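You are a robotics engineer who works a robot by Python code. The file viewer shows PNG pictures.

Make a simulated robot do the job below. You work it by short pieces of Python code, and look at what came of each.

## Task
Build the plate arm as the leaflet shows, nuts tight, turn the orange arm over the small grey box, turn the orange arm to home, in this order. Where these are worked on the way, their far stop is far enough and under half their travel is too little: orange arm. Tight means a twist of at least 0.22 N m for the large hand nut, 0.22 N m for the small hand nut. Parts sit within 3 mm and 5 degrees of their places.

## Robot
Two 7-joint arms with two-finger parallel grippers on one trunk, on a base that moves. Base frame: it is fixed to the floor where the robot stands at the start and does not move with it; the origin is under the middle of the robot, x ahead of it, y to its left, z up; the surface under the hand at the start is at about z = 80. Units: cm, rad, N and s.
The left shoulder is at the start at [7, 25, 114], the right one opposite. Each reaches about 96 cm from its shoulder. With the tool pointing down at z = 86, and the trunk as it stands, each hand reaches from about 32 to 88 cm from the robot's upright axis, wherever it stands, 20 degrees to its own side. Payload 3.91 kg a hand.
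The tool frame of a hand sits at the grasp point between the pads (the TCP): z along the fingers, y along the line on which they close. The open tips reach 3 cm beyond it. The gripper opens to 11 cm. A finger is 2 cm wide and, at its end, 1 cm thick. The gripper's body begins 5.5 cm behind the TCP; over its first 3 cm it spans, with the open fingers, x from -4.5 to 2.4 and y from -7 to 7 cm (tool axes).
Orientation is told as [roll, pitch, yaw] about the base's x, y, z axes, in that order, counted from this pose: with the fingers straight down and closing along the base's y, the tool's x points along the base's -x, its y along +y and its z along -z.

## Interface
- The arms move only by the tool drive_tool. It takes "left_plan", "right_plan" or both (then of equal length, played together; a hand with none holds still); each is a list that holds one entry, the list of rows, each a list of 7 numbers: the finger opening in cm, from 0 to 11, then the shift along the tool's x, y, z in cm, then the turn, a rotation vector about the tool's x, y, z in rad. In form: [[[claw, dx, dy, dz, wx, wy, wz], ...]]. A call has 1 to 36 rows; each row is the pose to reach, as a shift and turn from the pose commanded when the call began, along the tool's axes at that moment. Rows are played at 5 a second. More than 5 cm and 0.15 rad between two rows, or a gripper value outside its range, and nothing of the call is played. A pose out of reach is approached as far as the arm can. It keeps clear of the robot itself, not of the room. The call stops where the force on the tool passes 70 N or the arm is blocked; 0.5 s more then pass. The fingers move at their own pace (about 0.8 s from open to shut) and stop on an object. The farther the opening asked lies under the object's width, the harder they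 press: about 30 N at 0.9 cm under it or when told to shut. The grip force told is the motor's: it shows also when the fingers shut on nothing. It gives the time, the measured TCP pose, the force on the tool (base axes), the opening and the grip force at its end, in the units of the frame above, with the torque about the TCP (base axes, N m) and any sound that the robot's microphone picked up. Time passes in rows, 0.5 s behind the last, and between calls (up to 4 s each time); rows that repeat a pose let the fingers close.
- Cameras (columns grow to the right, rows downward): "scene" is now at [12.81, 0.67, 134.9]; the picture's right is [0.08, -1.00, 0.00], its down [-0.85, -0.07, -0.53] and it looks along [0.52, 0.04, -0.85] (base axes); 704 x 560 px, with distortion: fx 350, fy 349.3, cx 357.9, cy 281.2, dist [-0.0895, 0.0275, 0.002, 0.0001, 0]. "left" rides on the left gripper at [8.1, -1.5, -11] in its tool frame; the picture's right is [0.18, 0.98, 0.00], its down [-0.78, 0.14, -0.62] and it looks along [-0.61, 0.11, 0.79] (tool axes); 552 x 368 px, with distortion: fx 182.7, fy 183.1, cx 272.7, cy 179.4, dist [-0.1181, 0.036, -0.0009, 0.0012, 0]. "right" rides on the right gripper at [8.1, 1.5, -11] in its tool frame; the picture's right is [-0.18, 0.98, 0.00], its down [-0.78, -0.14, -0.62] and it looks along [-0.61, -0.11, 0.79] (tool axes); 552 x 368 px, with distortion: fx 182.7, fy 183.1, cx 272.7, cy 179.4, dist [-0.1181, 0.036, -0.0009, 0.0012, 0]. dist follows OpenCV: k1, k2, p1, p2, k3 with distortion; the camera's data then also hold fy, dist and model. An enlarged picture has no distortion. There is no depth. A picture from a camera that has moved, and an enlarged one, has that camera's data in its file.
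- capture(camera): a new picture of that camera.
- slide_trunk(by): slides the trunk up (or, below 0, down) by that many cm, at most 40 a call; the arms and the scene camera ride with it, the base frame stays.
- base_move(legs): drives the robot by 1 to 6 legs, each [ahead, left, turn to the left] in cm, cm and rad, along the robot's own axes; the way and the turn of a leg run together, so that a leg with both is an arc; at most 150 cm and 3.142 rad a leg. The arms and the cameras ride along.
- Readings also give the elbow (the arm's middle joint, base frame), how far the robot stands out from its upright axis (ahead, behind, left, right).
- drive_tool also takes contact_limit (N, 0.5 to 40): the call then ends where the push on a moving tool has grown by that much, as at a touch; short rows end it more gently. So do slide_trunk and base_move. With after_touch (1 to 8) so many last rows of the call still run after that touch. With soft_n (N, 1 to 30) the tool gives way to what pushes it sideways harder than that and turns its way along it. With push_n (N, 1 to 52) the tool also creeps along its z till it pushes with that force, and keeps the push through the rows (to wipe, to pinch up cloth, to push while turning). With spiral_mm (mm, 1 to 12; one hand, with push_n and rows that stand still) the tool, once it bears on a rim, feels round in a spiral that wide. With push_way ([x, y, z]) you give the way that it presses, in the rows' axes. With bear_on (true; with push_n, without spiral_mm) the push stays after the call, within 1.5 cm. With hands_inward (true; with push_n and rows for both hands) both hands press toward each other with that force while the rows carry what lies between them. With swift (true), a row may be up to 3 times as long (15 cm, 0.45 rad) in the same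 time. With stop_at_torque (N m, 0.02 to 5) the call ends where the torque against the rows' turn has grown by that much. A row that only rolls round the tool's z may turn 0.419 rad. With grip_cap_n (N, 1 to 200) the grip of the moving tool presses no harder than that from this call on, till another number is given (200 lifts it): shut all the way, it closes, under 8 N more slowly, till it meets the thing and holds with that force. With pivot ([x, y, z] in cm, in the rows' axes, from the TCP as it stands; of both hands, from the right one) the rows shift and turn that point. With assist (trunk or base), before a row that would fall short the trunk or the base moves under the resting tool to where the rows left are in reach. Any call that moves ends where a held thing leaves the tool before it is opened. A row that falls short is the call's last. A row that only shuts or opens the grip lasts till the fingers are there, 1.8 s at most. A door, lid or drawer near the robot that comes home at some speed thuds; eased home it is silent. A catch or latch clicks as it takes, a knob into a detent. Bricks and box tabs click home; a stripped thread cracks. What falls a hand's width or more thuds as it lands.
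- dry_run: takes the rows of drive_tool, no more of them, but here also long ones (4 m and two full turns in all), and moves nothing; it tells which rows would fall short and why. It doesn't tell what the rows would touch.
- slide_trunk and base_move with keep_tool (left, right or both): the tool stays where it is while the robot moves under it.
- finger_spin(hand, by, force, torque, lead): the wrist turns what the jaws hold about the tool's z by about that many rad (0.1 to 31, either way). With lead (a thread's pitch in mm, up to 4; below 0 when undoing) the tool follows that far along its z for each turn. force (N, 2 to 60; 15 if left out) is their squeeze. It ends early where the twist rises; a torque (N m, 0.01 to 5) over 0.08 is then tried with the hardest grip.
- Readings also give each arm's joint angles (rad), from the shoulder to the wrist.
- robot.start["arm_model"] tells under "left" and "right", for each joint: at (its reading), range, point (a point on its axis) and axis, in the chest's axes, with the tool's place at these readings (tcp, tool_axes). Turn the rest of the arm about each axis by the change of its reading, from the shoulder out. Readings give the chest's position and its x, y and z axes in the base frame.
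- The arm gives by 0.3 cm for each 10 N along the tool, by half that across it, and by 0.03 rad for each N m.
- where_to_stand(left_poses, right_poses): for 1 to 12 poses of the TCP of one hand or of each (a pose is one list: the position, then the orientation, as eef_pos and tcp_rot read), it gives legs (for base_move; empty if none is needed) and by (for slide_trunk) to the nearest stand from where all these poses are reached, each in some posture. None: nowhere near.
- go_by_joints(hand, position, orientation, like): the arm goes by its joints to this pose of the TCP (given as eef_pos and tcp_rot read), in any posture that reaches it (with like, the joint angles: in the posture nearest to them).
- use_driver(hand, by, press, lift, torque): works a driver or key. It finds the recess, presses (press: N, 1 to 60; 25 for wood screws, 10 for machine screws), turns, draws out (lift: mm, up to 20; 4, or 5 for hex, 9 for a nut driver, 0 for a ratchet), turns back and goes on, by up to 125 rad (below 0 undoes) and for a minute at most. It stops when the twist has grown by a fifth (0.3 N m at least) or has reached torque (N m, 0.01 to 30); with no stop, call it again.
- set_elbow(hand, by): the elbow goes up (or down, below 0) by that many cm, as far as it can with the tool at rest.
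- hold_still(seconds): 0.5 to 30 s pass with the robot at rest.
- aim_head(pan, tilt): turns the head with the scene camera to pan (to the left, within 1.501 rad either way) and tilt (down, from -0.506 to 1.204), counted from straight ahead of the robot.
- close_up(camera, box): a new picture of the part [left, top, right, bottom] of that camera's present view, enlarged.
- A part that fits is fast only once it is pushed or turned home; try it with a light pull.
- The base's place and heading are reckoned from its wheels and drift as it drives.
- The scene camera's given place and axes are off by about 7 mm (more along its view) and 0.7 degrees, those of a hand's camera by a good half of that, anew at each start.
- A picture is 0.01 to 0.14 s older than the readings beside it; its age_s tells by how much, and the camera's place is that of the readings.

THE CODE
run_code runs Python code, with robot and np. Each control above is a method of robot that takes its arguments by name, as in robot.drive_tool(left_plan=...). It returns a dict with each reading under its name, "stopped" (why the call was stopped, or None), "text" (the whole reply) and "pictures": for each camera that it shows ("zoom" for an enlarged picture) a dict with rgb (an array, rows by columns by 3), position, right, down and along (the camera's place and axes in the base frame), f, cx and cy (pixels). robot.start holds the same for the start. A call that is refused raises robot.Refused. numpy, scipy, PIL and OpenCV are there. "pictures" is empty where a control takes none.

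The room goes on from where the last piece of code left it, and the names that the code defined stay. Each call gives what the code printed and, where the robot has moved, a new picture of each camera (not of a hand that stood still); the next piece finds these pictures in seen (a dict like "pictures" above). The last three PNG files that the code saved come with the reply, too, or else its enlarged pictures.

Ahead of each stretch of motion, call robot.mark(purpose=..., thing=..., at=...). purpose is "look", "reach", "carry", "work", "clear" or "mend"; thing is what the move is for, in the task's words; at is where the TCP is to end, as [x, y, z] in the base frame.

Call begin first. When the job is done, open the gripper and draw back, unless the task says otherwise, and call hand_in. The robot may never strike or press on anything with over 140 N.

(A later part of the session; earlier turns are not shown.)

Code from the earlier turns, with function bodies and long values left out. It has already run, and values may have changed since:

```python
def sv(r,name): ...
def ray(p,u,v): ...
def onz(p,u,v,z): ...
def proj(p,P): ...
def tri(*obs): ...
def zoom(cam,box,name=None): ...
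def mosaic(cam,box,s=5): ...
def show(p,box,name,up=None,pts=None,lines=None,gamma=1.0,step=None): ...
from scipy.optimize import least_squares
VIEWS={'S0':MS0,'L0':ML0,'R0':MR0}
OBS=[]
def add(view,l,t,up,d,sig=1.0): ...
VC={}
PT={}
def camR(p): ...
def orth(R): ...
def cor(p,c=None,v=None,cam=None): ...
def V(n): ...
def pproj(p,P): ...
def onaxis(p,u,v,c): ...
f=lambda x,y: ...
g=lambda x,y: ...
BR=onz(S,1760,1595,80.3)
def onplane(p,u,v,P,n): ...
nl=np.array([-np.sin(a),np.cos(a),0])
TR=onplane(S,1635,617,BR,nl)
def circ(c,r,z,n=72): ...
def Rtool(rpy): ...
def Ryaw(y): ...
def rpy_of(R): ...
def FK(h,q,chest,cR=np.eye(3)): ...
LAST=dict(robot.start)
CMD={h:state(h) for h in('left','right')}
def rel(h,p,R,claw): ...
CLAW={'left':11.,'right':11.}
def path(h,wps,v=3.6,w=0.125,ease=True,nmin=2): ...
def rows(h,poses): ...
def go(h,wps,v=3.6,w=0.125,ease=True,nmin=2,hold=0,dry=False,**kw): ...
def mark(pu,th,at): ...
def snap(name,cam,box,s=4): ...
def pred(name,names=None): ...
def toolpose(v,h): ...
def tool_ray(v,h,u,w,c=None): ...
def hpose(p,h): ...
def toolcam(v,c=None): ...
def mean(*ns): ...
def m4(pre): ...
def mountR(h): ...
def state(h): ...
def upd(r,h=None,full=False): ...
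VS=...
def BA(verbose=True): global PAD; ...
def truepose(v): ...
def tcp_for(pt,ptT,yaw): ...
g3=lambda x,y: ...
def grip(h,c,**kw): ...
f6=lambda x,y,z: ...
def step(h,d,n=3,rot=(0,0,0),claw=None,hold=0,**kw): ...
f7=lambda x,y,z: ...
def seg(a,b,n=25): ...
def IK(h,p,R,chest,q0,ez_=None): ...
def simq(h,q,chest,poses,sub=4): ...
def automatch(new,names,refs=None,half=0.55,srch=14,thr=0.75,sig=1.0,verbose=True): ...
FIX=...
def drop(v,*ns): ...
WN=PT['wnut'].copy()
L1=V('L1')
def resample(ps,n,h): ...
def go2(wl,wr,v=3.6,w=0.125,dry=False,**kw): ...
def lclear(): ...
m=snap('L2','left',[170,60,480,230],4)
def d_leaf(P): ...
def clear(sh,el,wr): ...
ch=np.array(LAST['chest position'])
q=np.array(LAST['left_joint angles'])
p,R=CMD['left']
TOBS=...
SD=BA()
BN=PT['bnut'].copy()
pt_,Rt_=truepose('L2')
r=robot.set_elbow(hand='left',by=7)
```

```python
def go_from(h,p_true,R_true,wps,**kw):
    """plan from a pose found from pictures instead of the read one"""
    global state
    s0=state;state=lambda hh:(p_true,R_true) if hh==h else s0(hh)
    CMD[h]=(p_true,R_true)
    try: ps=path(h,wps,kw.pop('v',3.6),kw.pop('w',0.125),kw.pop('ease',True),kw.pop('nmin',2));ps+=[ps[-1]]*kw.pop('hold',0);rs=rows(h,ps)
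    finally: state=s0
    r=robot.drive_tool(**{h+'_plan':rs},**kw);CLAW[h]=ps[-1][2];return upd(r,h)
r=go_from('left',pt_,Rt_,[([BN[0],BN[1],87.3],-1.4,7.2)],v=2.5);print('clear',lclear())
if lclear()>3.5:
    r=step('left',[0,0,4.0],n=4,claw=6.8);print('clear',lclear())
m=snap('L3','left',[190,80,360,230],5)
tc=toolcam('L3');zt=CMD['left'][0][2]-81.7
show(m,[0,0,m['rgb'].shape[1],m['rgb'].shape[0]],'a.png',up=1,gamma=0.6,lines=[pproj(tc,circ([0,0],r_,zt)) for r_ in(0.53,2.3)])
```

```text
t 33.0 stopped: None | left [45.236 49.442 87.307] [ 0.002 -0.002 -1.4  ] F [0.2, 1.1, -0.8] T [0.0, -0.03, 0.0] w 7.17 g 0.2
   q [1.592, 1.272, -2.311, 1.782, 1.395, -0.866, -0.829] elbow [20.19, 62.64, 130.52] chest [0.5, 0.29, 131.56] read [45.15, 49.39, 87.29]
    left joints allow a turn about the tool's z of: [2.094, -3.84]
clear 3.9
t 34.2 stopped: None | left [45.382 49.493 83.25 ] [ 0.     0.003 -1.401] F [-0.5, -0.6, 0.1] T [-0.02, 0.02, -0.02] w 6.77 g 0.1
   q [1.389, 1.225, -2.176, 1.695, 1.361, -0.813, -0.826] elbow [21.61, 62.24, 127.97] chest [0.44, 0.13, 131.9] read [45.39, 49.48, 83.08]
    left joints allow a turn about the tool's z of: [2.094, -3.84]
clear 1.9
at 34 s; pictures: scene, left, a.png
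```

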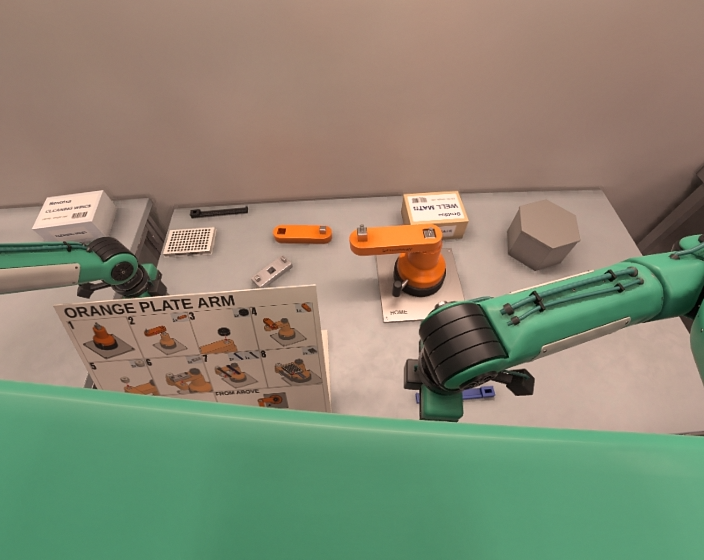

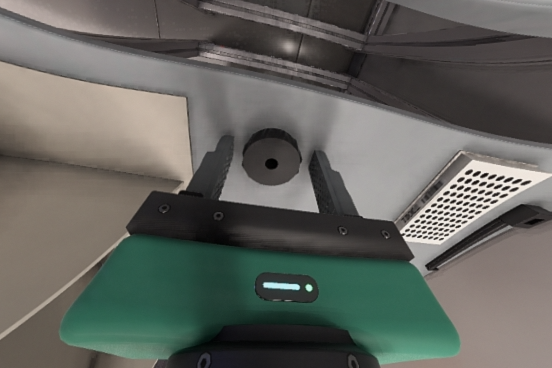

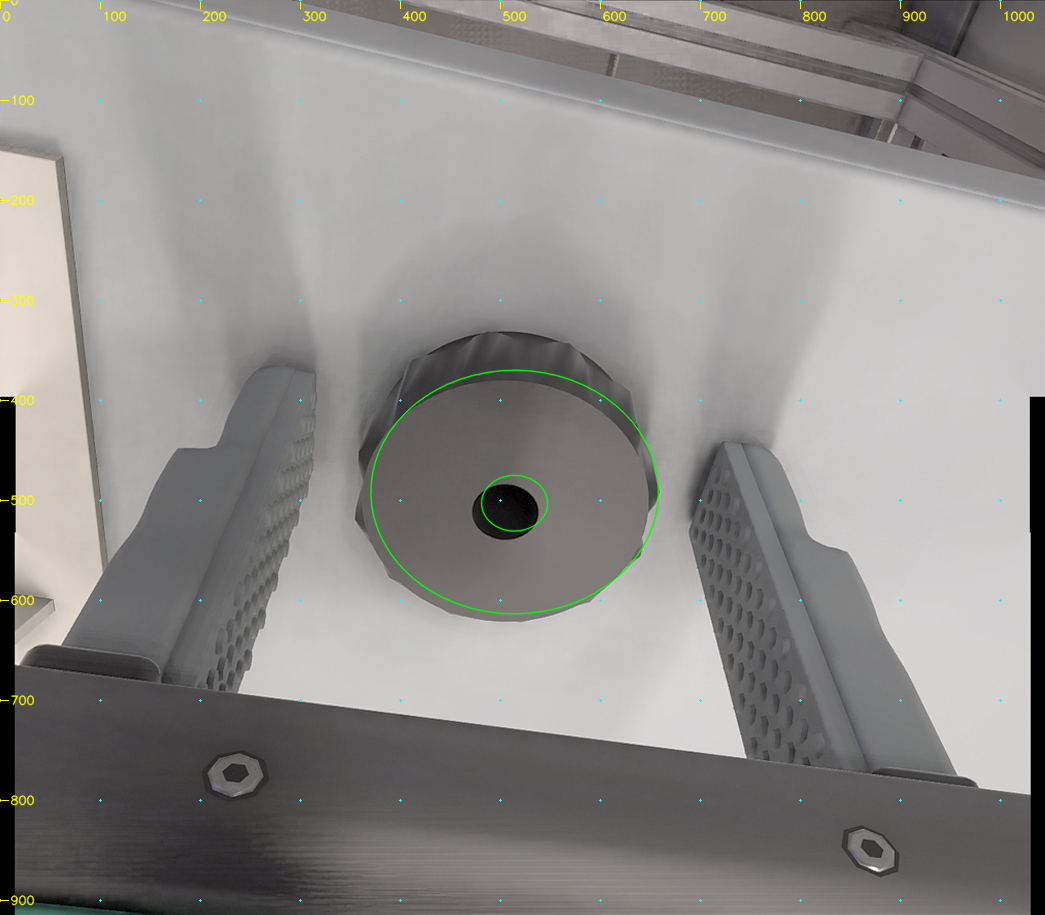

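```python
c=onz(tc,505.5,511.5,zt);print(c)
r=robot.drive_tool(left_plan=[[[6.0,float(c[0]),float(c[1]),0,0,0,0],[5.4,float(c[0]),float(c[1]),0,0,0,0],[0,float(c[0]),float(c[1]),0,0,0,0]]]);CLAW['left']=0;upd(r,'left')
m=snap('L4','left',[190,80,520,260],5)
automatch('L4',FIX,srch=12)
tc=toolcam('L4')
show(m,[200,200,900,800],'a.png',up=1.5,gamma=0.6,lines=[pproj(tc,circ([0,0],r_,zt)) for r_ in(0.53,2.3)])
```

```text
[-0.179 -0.108  1.55 ]
t 35.5 stopped: None | left [45.303 49.318 83.266] [-0.001 -0.001 -1.402] F [0.0, -0.3, 0.5] T [0.04, -0.02, 0.02] w 4.76 g 30.0
   q [1.421, 1.236, -2.192, 1.716, 1.367, -0.827, -0.824] elbow [21.57, 62.15, 127.62] chest [0.42, 0.15, 130.95] read [45.29, 49.22, 83.32]
    left_mean force: [-0.01, -0.1, 0.37] / right_mean force: [-0.01, -0.02, 0.03] / left joints allow a turn about the tool's z of: [2.094, -3.84]
wFR L2 1.00 [ 4.1 -0.3]; wNL L2 0.99 [ 7.4 -3. ]; wNR L2 0.94 [ 3.5 -0.8]; WcFR L2 1.00 [ 4.5 -0.1]; WcNL L2 0.99 [ 7.5 -2.3];
at 36 s; pictures: scene, left, a.png
```

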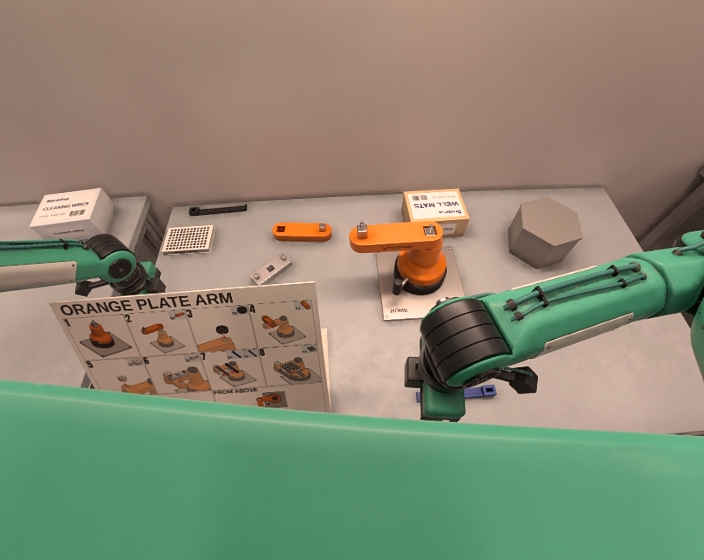

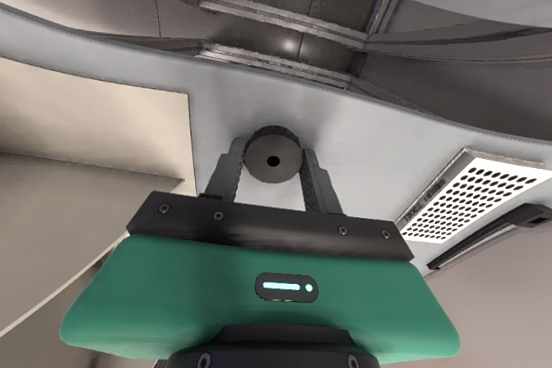

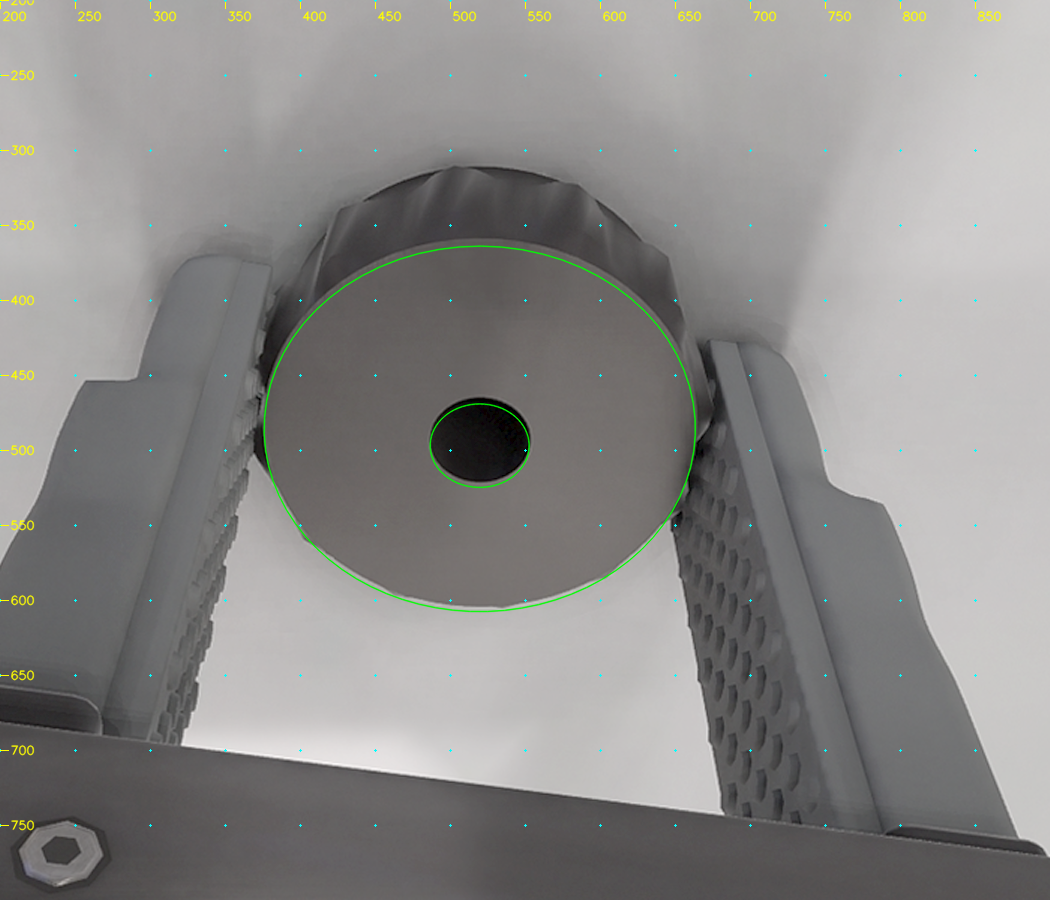

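```python
nT=onz(tc,200+480/1.5,200+440/1.5,zt);print('nut in tool',nT)
ST=PT['stud'].copy();p0=CMD['left'][0]
wps=[(p0+[0.8,0,5],-1.4,0),(p0+[5,-2,14],-1.3,0),([57,32,106],-0.7,0),([60,8,109],0.1,0),([ST[0],ST[1],108.6],0.6,0)]
ps=go('left',wps,dry=True)
print([round(clear(*pts[[1,3,5]]),1) for q,pts in simq('left',LAST['left_joint angles'],np.array(LAST['chest position']),ps)])
mark('carry','large hand nut',[ST[0],ST[1],101.6])
r=go('left',wps)
m=snap('L5','left',[120,20,430,230],5)
show(m,[0,0,m['rgb'].shape[1],m['rgb'].shape[0]],'a.png',up=0.8,pts=list(pred('L5',FIX+['stud','stud2']).values()))
```

```text
nut in tool [ 0.077 -0.005  1.55 ]
24 every row is in reach
[np.float64(2.4), np.float64(4.1), np.float64(6.4), np.float64(9.0), np.float64(11.5), np.float64(13.7), np.float64(15.5), np.float64(17.1), np.float64(18.5), np.float64(19.7), np.float64(20.7), np.float64(21.6), np.float64(22.4), np.float64(22.7), np.float64(22.8), np.float64(22.9), np.float64(22.9), np.float64(22.8), np.float64(22.8), np.float64(22.7), np.float64(22.5), np.float64(22.3), np.float64(22.2), np.float64(22.1)]
t 41.4 stopped: None | left [ 60.462 -10.637 108.51 ] [-0.005 -0.005  0.598] F [-0.2, 0.0, -0.3] T [0.0, -0.01, 0.02] w 4.76 g 30.1
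   q [1.676, 0.012, -1.803, 1.302, 1.726, -1.374, 1.861] elbow [47.24, 23.6, 134.56] chest [0.63, -0.03, 130.59] read [60.53, -10.66, 108.44]
    left joints allow a turn about the tool's z of: [4.712, -1.222]
at 41 s; pictures: scene, left, a.png
```

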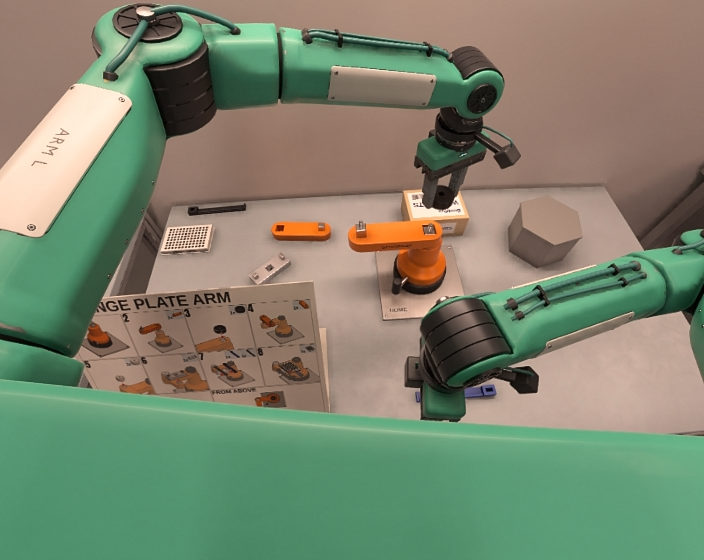

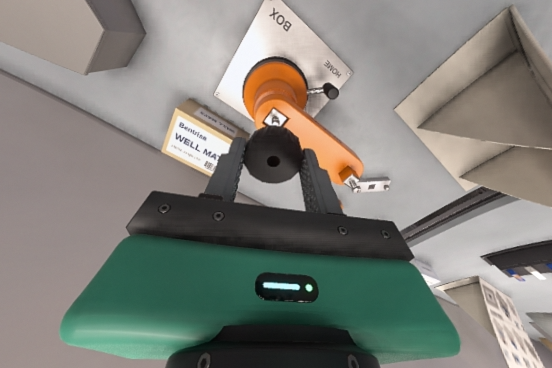

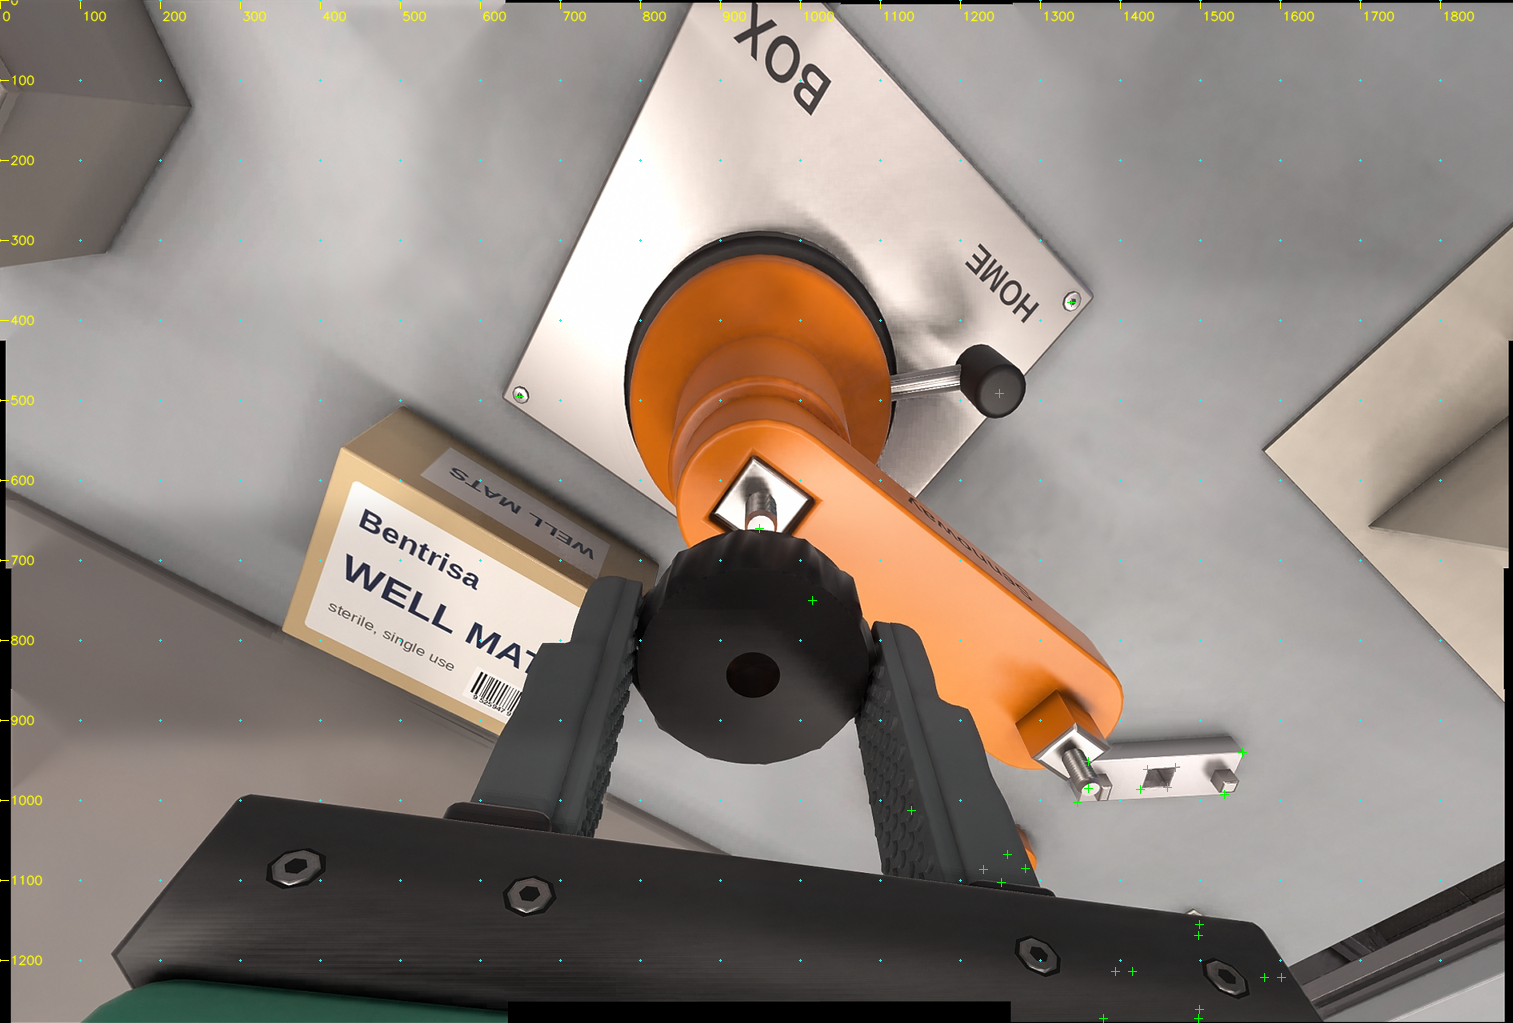

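```python
show(m,[860,540,1060,720],'a.png',up=4.5)
show(m,[1250,850,1580,1030],'b.png',up=4)
automatch('L5',['sFR','sNL','Pc1','Pc4','Ph1','Ph2','Ph3','Ph4','stud2'],srch=8)
```

```text
sFR R10 0.88 [ 1.5 -1. ]; sNL R10 0.77 [ 2.6 -1. ]; Pc1 R10 0.98 [1.5 1.8]; Ph1 R10 0.98 [ 0.8 -0.1]; Ph2 R10 0.99 [ 1.3 -0.3]; Ph3 R10 0.97 [0.5 0.7]; Ph4 R10 0.99 [-0.   0.8]; stud2 R10 0.75 [2.8 1.1];
at 41 s; pictures: a.png, b.png
```

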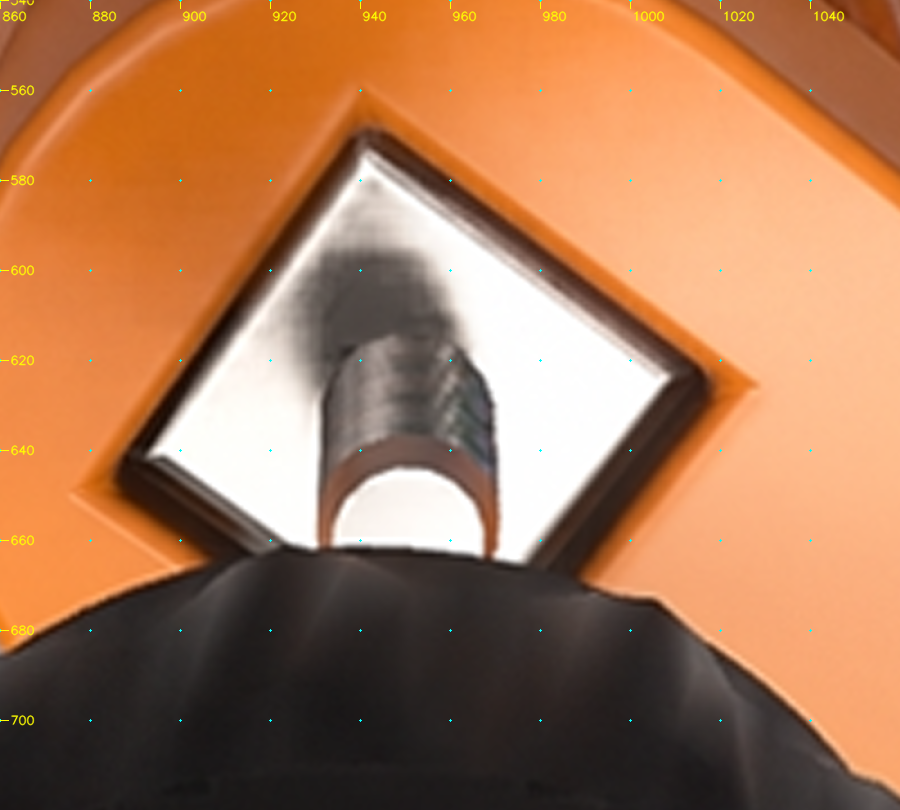

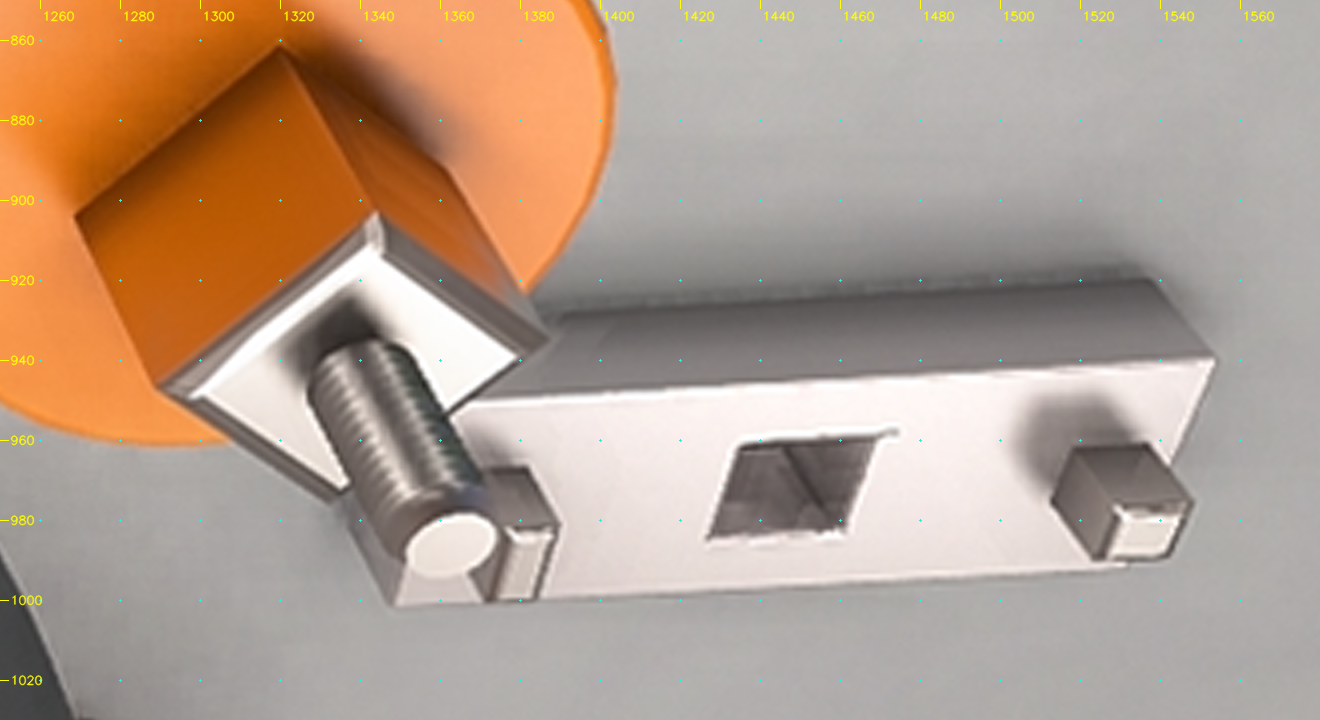

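```python
add('L5',860,540,4.5,dict(stud=(409,542)),1.0);add('L5',1250,850,4,dict(stud2=(451,544),Pc3=(393,606)),1.0)
SD=BA(False);pt_,Rt_=truepose('L5');ST=PT['stud'].copy()
tc=toolcam('L5');nT=onz(tc,752.5/.8,675/.8,1.57);print('true',pt_,rpy_of(Rt_),'stud',ST,'in tool',Rt_.T@(ST-pt_),'nut',nT)
nB=np.array([nT[0],nT[1],3.27])
T=tcp_for(ST+[0,0,0.4],nB,0.6);print(T)
r=go_from('left',pt_,Rt_,[(T,0.6,0)],v=2.2)
m=snap('L6','left',[130,0,440,230],5)
automatch('L6',['sFR','sNL','sNR','Pc1','Pc4','Ph1','Ph2','Ph3','Ph4','stud2','hand'],srch=10)
show(m,[0,0,m['rgb'].shape[1],m['rgb'].shape[0]],'a.png',up=0.6,pts=list(pred('L6',FIX+['stud','stud2']).values()))
Z=zoom('scene',[385,190,485,270],'b.png')
```

```text
true [ 60.488 -10.649 108.492] [-0.006 -0.005  0.599] stud [ 60.619 -10.271  98.342] in tool [-0.266  0.299 10.15 ] nut [ 0.056 -0.007  1.57 ]
[ 60.661 -10.234 102.012]
t 42.7 stopped: None | left [ 60.656 -10.047 102.015] [ 0.003 -0.001  0.598] F [0.4, 0.2, -0.9] T [0.0, -0.01, -0.03] w 4.76 g 29.7
   q [1.583, 0.002, -1.857, 1.269, 1.667, -1.304, 1.85] elbow [46.88, 23.22, 130.8] chest [0.51, -0.21, 130.86] read [60.63, -10.19, 101.97]
    left joints allow a turn about the tool's z of: [4.712, -1.222]
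sFR L5 0.96 [6.6 2.5]; sNL L5 0.97 [2.7 4.8]; Pc1 L5 0.88 [-0.2  3.4]; Ph1 L5 0.99 [-0.2  1.7]; Ph2 L5 0.89 [0.7 2.4]; Ph4 L5 0.99 [-0.4  1.5];
at 43 s; pictures: scene, left, a.png, b.png
```

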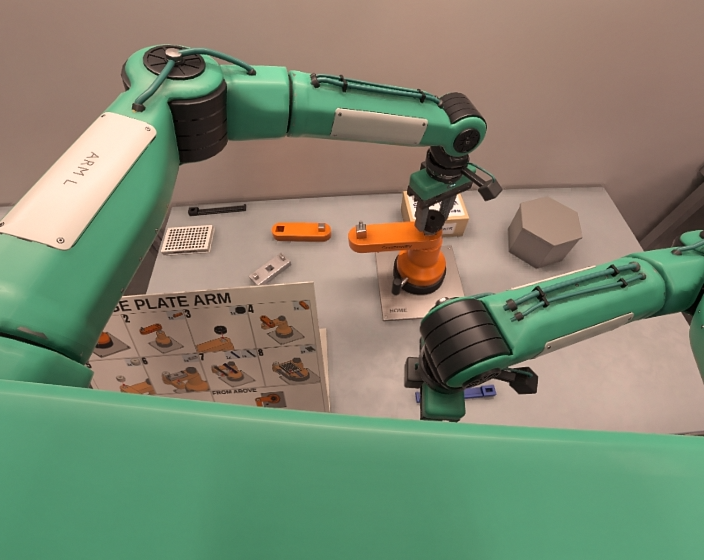

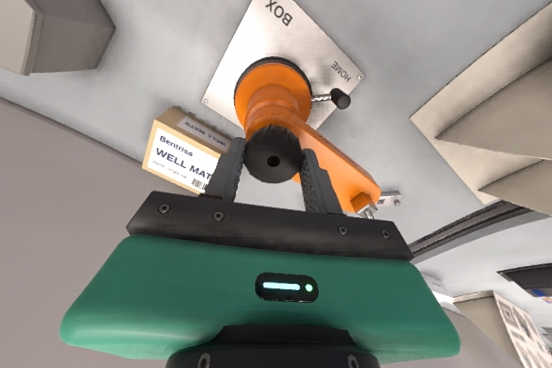

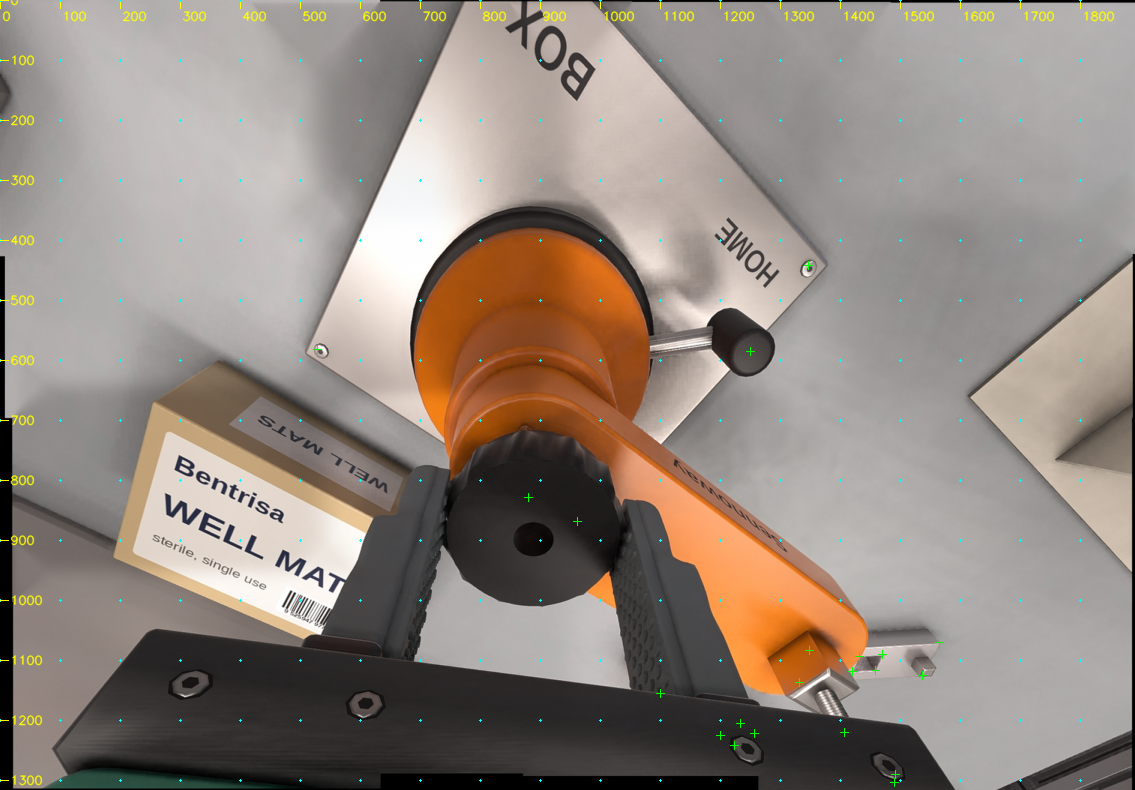

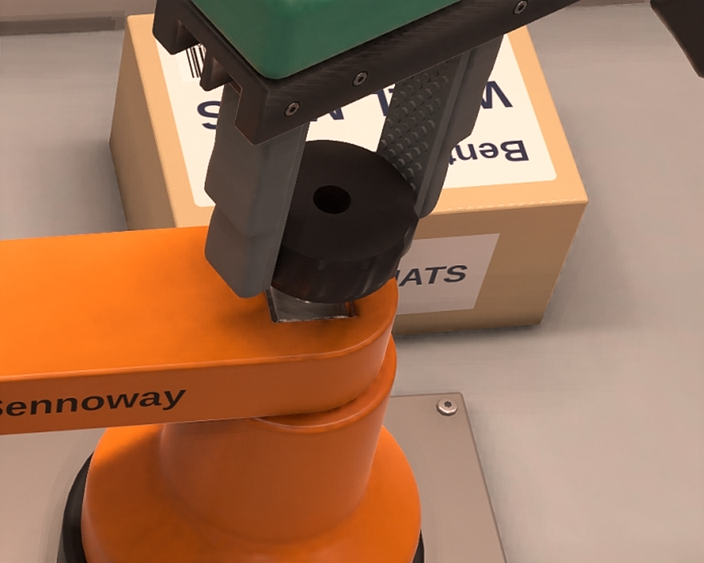

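```python
def locate(v,verbose=True):
    ob=[o for o in OBS if o[0]==v and o[1] in PT];P=np.array([PT[o[1]] for o in ob]);uv=np.array([o[2:4] for o in ob]);sg=np.array([o[4] for o in ob])[:,None]
    f=lambda w:np.r_[((pproj(cor(VIEWS[v],v=w),P)-uv)/sg).ravel(),w/VS[VIEWS[v]['cam']]]
    s=least_squares(f,np.zeros(6),loss='soft_l1',f_scale=2,x_scale='jac');VC[v]=s.x
    if verbose: print(v,'res',np.round(s.fun[:-6],1),'corr',s.x[:3],np.degrees(s.x[3:]))
    if VIEWS[v]['cam']!='scene': return truepose(v)
add('L6',0,0,0.6,dict(hand=(750,352.5)),2.5)
pt_,Rt_=locate('L6');print(pt_,rpy_of(Rt_),'stud in tool',Rt_.T@(ST-pt_),'nut',nB,'nut top world',pt_+Rt_@nT)
def reg(name,p,cam): p=dict(p);p['cam']=cam;p['rgb']=np.asarray(p['rgb'],np.uint8);VIEWS[name]=p;return p
reg('Z1',Z,'scene');add('Z1',0,0,1,dict(sFR=(447.5,404)));locate('Z1')
print('scene nut top',onz(V('Z1'),331.5,199,pt_[2]-1.57),ST)
```

```text
L6 res [-0.6 -0.6 -0.6  0.3  0.2 -0.9  0.4  0.5 -0.4 -0.4  0.6  0.6  1.2  0.6] corr [-0.058 -0.009 -0.152] [ 0.029 -0.057 -0.181]
[ 60.632 -10.173 102.124] [ 0.    -0.001  0.6  ] stud in tool [ 0.071 -0.074  3.782] nut [ 0.056 -0.007  3.27 ] nut top world [ 60.591 -10.21  100.554]
Z1 res [-0. -0.] corr [-0.002 -0.002  0.   ] [ 0.005 -0.004 -0.002]
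scene nut top [ 60.615 -10.298 100.554] [ 60.619 -10.271  98.342]
at 43 s; pictures: none, as the robot has not moved
```

```python
r=step('left',[0.0,-0.03,1.3],n=8,contact_limit=4)
Z=zoom('scene',[385,190,485,270],'b.png')
```

```text
t 45.0 stopped: stopped in row 8 (left hand): the force on the tool changed by as much as was asked; the commanded pose now lies on the row's line, as far along as the tool got | left [ 60.585 -10.074 100.967] [ 0.004 -0.003  0.598] F [0.8, -0.6, -1.3] T [0.0, -0.01, -0.01] w 4.76 g 30.1
   q [1.566, -0.002, -1.861, 1.26, 1.653, -1.293, 1.848] elbow [46.55, 23.21, 130.05] chest [0.52, -0.2, 130.85] read [60.61, -10.18, 100.91]
    left joints allow a turn about the tool's z of: [4.712, -1.222] / stopped in row 8 (left hand): the force on the tool changed by as much as was asked; the commanded pose now lies on the row's line, as far along as the tool got
at 45 s; pictures: scene, left, b.png
```

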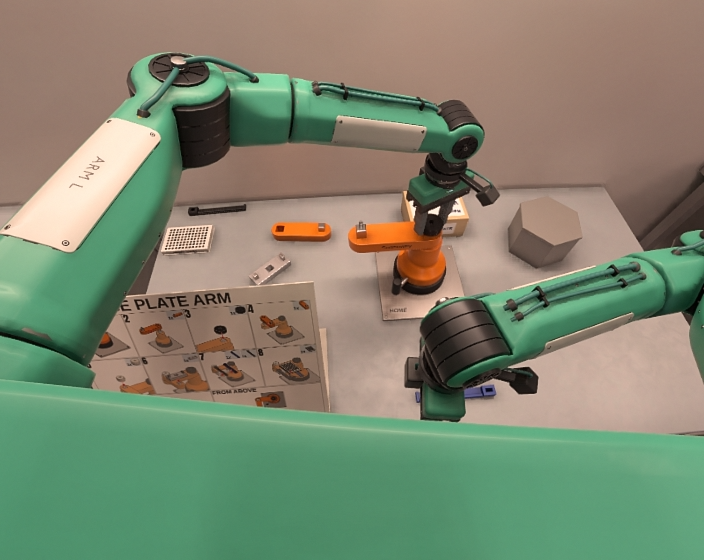

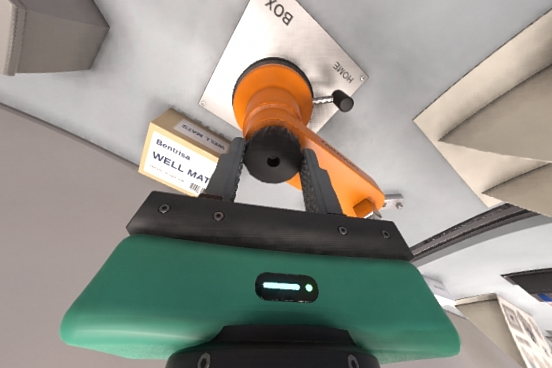

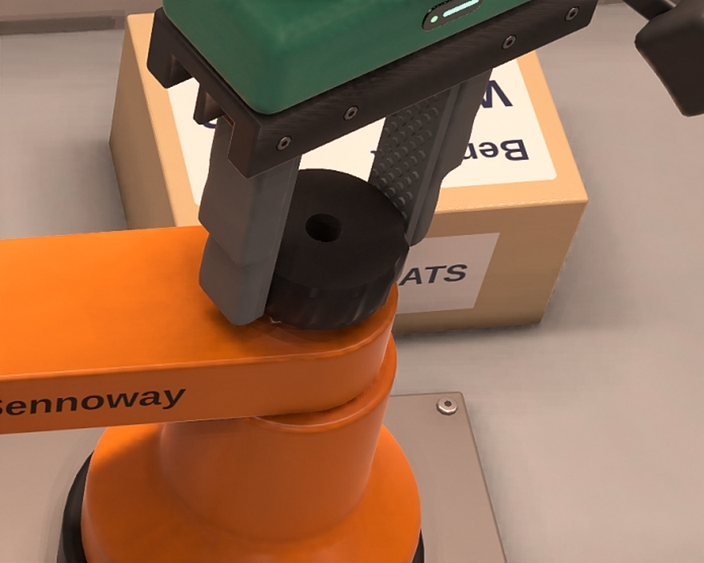

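```python
mark('work','large hand nut',[ST[0],ST[1],100.0])
z0=CMD['left'][0][2]
rs=[[0,0,0,0,0,0,0]]+[[0,0,0,0,0,0,0.35*(i+1)] for i in range(8)]
try:
    r=robot.drive_tool(left_plan=[rs],push_n=4,stop_at_torque=0.15);upd(r,'left')
except robot.Refused as e: print('refused',e)
print(z0-CMD['left'][0][2])
Z=zoom('scene',[385,190,485,270],'b.png')
```

```text
t 47.3 stopped: None | left [ 60.563 -10.334 100.573] [ 0.003  0.003 -2.209] F [-0.2, -2.5, 5.0] T [-0.05, -0.09, 0.05] w 4.76 g 30.4
   q [1.478, 0.017, -1.74, 1.26, 1.529, -1.377, -0.953] elbow [46.85, 23.85, 126.88] chest [0.49, -0.26, 130.86] read [60.58, -10.3, 100.51]
    left joints allow a turn about the tool's z of: [1.92, -4.014]
0.3935950036843394
at 47 s; pictures: scene, left, b.png
```

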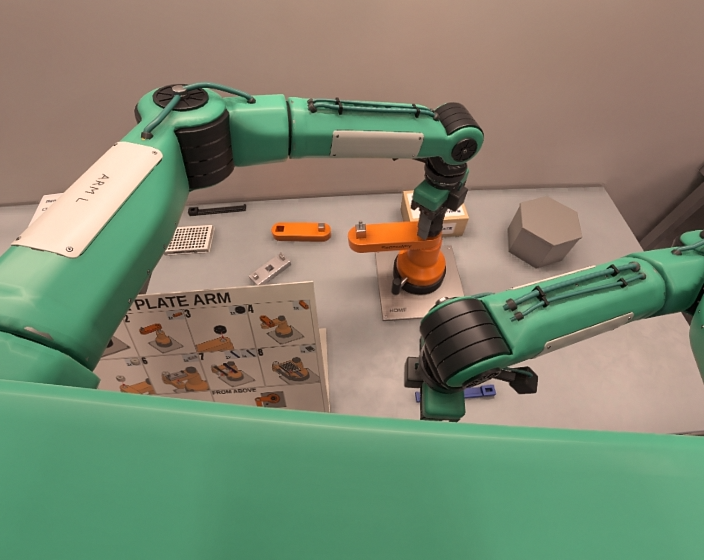

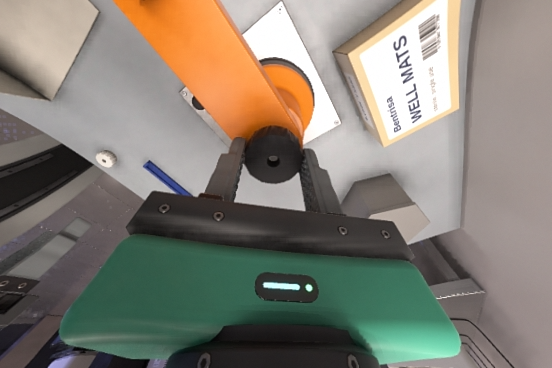

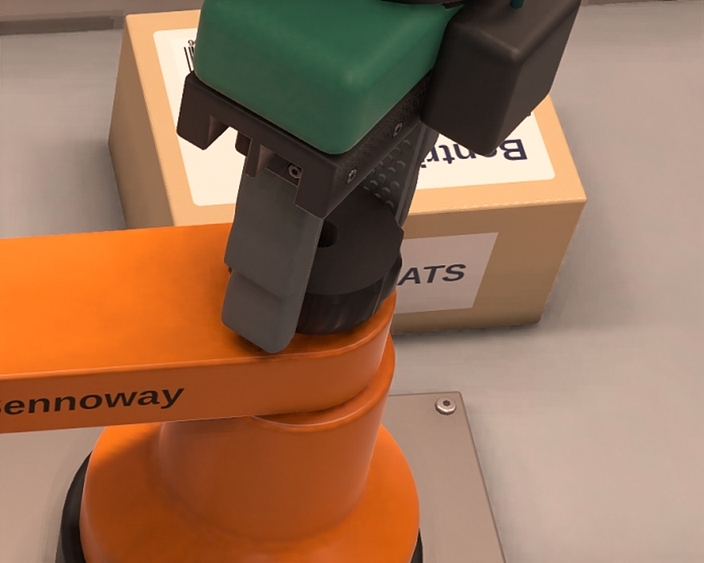

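```python
r=robot.finger_spin(hand='left',by=12.6,force=15,torque=0.33,lead=1.5);upd(r,'left');CLAW['left']=r['left_width']
print(r['text'].split('head pan')[-1])
Z=zoom('scene',[385,190,485,270],'b.png')
zoom('left',[220,100,330,200],'a.png')
```

```text
t 94.4 stopped: None | left [ 60.57  -10.338 100.503] [-0.006  0.024 -2.252] F [1.6, 0.2, 0.3] T [-0.03, 0.0, -0.01] w 7.32 g 0.1
   q [1.134, -0.024, -1.225, 1.253, 1.018, -1.752, -1.103] elbow [43.31, 22.22, 114.36] chest [0.52, -0.07, 130.72] read [60.53, -10.34, 100.46]
    left_mean force: [-0.25, 0.24, -0.03] / right_mean force: [-0.23, -0.21, 0.1] / the left forearm leant on something, up to 33 N / hardest press of base, trunk or arm so far: 33 N / fingers rolled: 12.601 / strokes: 6
, tilt: [0.084, 1.014]
hardest press of base, trunk or arm so far: 33 N
fingers rolled: 12.601
strokes: 6
at 94 s; hardest press of base, trunk or arm so far: 33 N; pictures: scene, left, b.png, a.png
```

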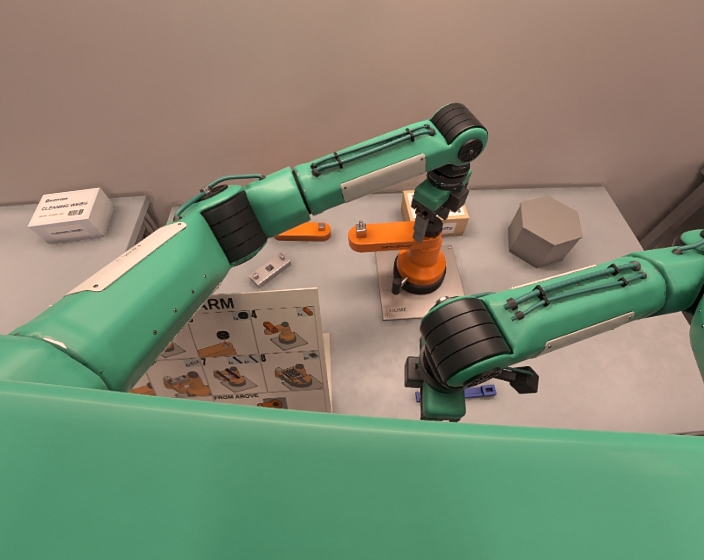

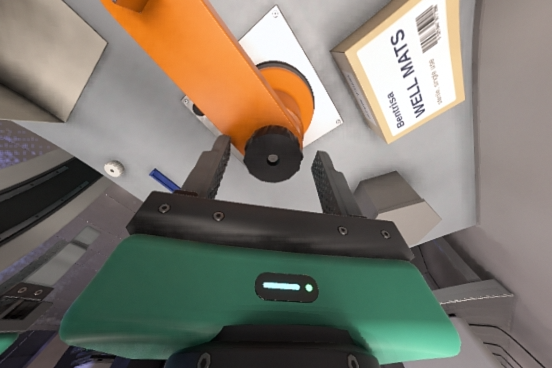

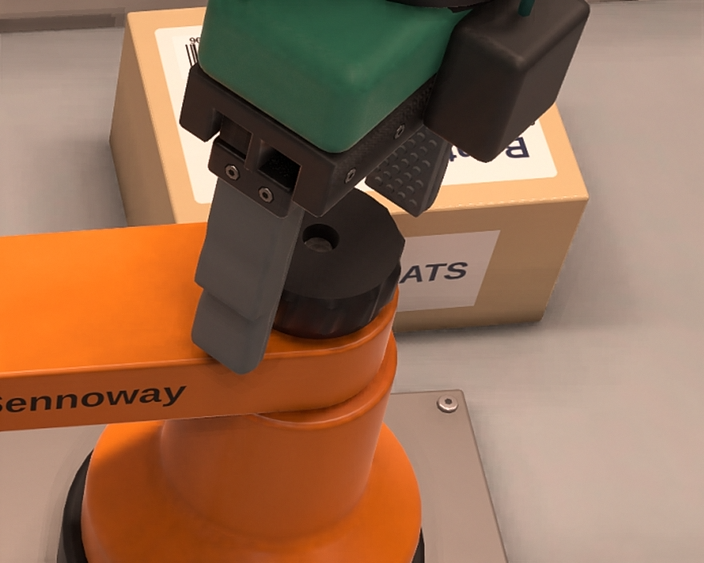

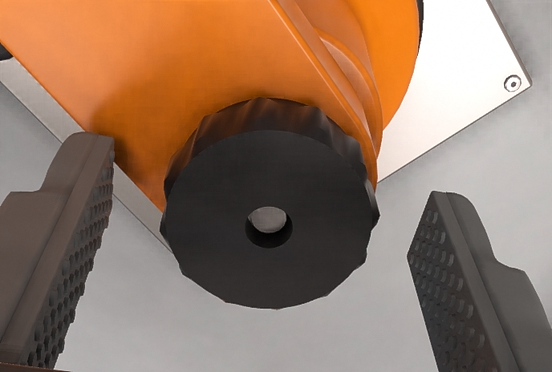

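```python
mark('mend','left elbow off the leaflet',CMD['left'][0])
r=robot.set_elbow(hand='left',by=22);upd(r,'left');print('clear',lclear())
m=snap('S11','scene',[150,190,480,420],4)
automatch('S11',FIX,srch=8);locate('S11')
S11=V('S11')
show(m,[0,0,m['rgb'].shape[1],m['rgb'].shape[0]],'a.png',up=0.9,pts=[pproj(S11,q)[0] for q in(TR,BR,PT['stand'],PT['hand'],PT['stud2'],PT['stud'])])
```

```text
t 96.3 stopped: None | left [ 60.567 -10.333 100.503] [-0.005  0.024 -2.252] F [-0.5, 0.3, -0.1] T [0.01, -0.01, 0.01] w 7.32 g 0.0
   q [1.733, -0.096, -2.147, 1.251, 1.925, -1.093, -1.038] elbow [46.34, 19.43, 136.58] chest [0.55, -0.12, 131.24] read [60.53, -10.33, 100.46]
    hardest press of base, trunk or arm so far: 33 N
clear 21.1
sFR Z1 0.90 [-0.3 -0.3]; wFL S10 0.99 [-0.6  0.1]; wFR S10 0.98 [-0.5  0.1]; wNL S10 0.99 [-0.6  0.2]; wNR S10 0.99 [-0.5  0.2]; WcFL S10 0.99 [-0.1  0.5]; WcFR S10 0.99 [-0.3  0.6]; WcNL S10 0.99 [0.3 0.3]; WcNR S10 0.99 [-0.5  0.4]; ShFL S10 0.99 [-0.7 -0.4]; ShFR S10 0.99 [-0.6 -0.3]; ShNL S10 1.00 [-0.4  0.2]; ShNR S10 1.00 [-0.9  0.5]; Sp S10 0.91 [-0.7 -1.1]; Ph1 S10 1.00 [-0.6 -0.5]; Ph2 S10 0.99 [-1.5  0.4]; Ph3 S10 0.99 [-1.5 -0.3]; Ph4 S10 0.97 [-1.1 -0.4]; Pc1 R0 0.89 [-1.6  0.9]; Pc2 R0 0.79 [-2.5 -1.1]; KFL S10 0.99 [-0.6  0.2]; KFR S10 0.98 [-0.4  0.3]; KNL S10 1.00 [-0.5  0.4]; KNR S0 0.90 [-1.3 -1.4]; Kh S10 0.98 [-0.5  0.3]; BFL S10 0.82 [-1.3  2.5]; BFR S10 1.00 [-0.2 -0.4]; BNL S10 0.96 [-0.5 -1.4]; BNR S10 0.99 [-1.3  0.4]; BhFL S10 0.99 [-0.3 -0.6]; BhFR S10 1.00 [-0.7 -0.3]; BhNL S10 0.99 [-0.6 -0.8]; BhNR S10 0.99 [-0.7 -0.3]; hand S10 0.89 [-1.1 -3.5]; 
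S11 res [-0.4 -0.  -0.1  0.  -0.2 -0.1 -0.1 -0.1 -0.2 -0.1 -0.5 -0.4 -0.4 -0.6 -1.  -0.2 -0.2 -0.4  0.   0.3 -0.1  0.2 -0.3 -0.3  0.1 -0.5 -0.1  1.  -0.1  0.5  0.8
 -0.5  0.8  0.2  0.4  0.3  0.9 -1.   1.8  1.  -0.1 -0.1 -0.3 -0.2 -0.1 -0.3  0.6  1.5 -0.1 -0.3  0.6 -2.9 -0.5  0.  -0.2  1.   0.6 -0.8 -0.4  0.2 -0.  -0.1
 -0.2  0.4 -0.  -0.1  0.3  3.2] corr [ 0.044  0.012 -0.   ] [ 0.    -0.001  0.019]
at 96 s; hardest press of base, trunk or arm so far: 33 N; pictures: scene, a.png
```

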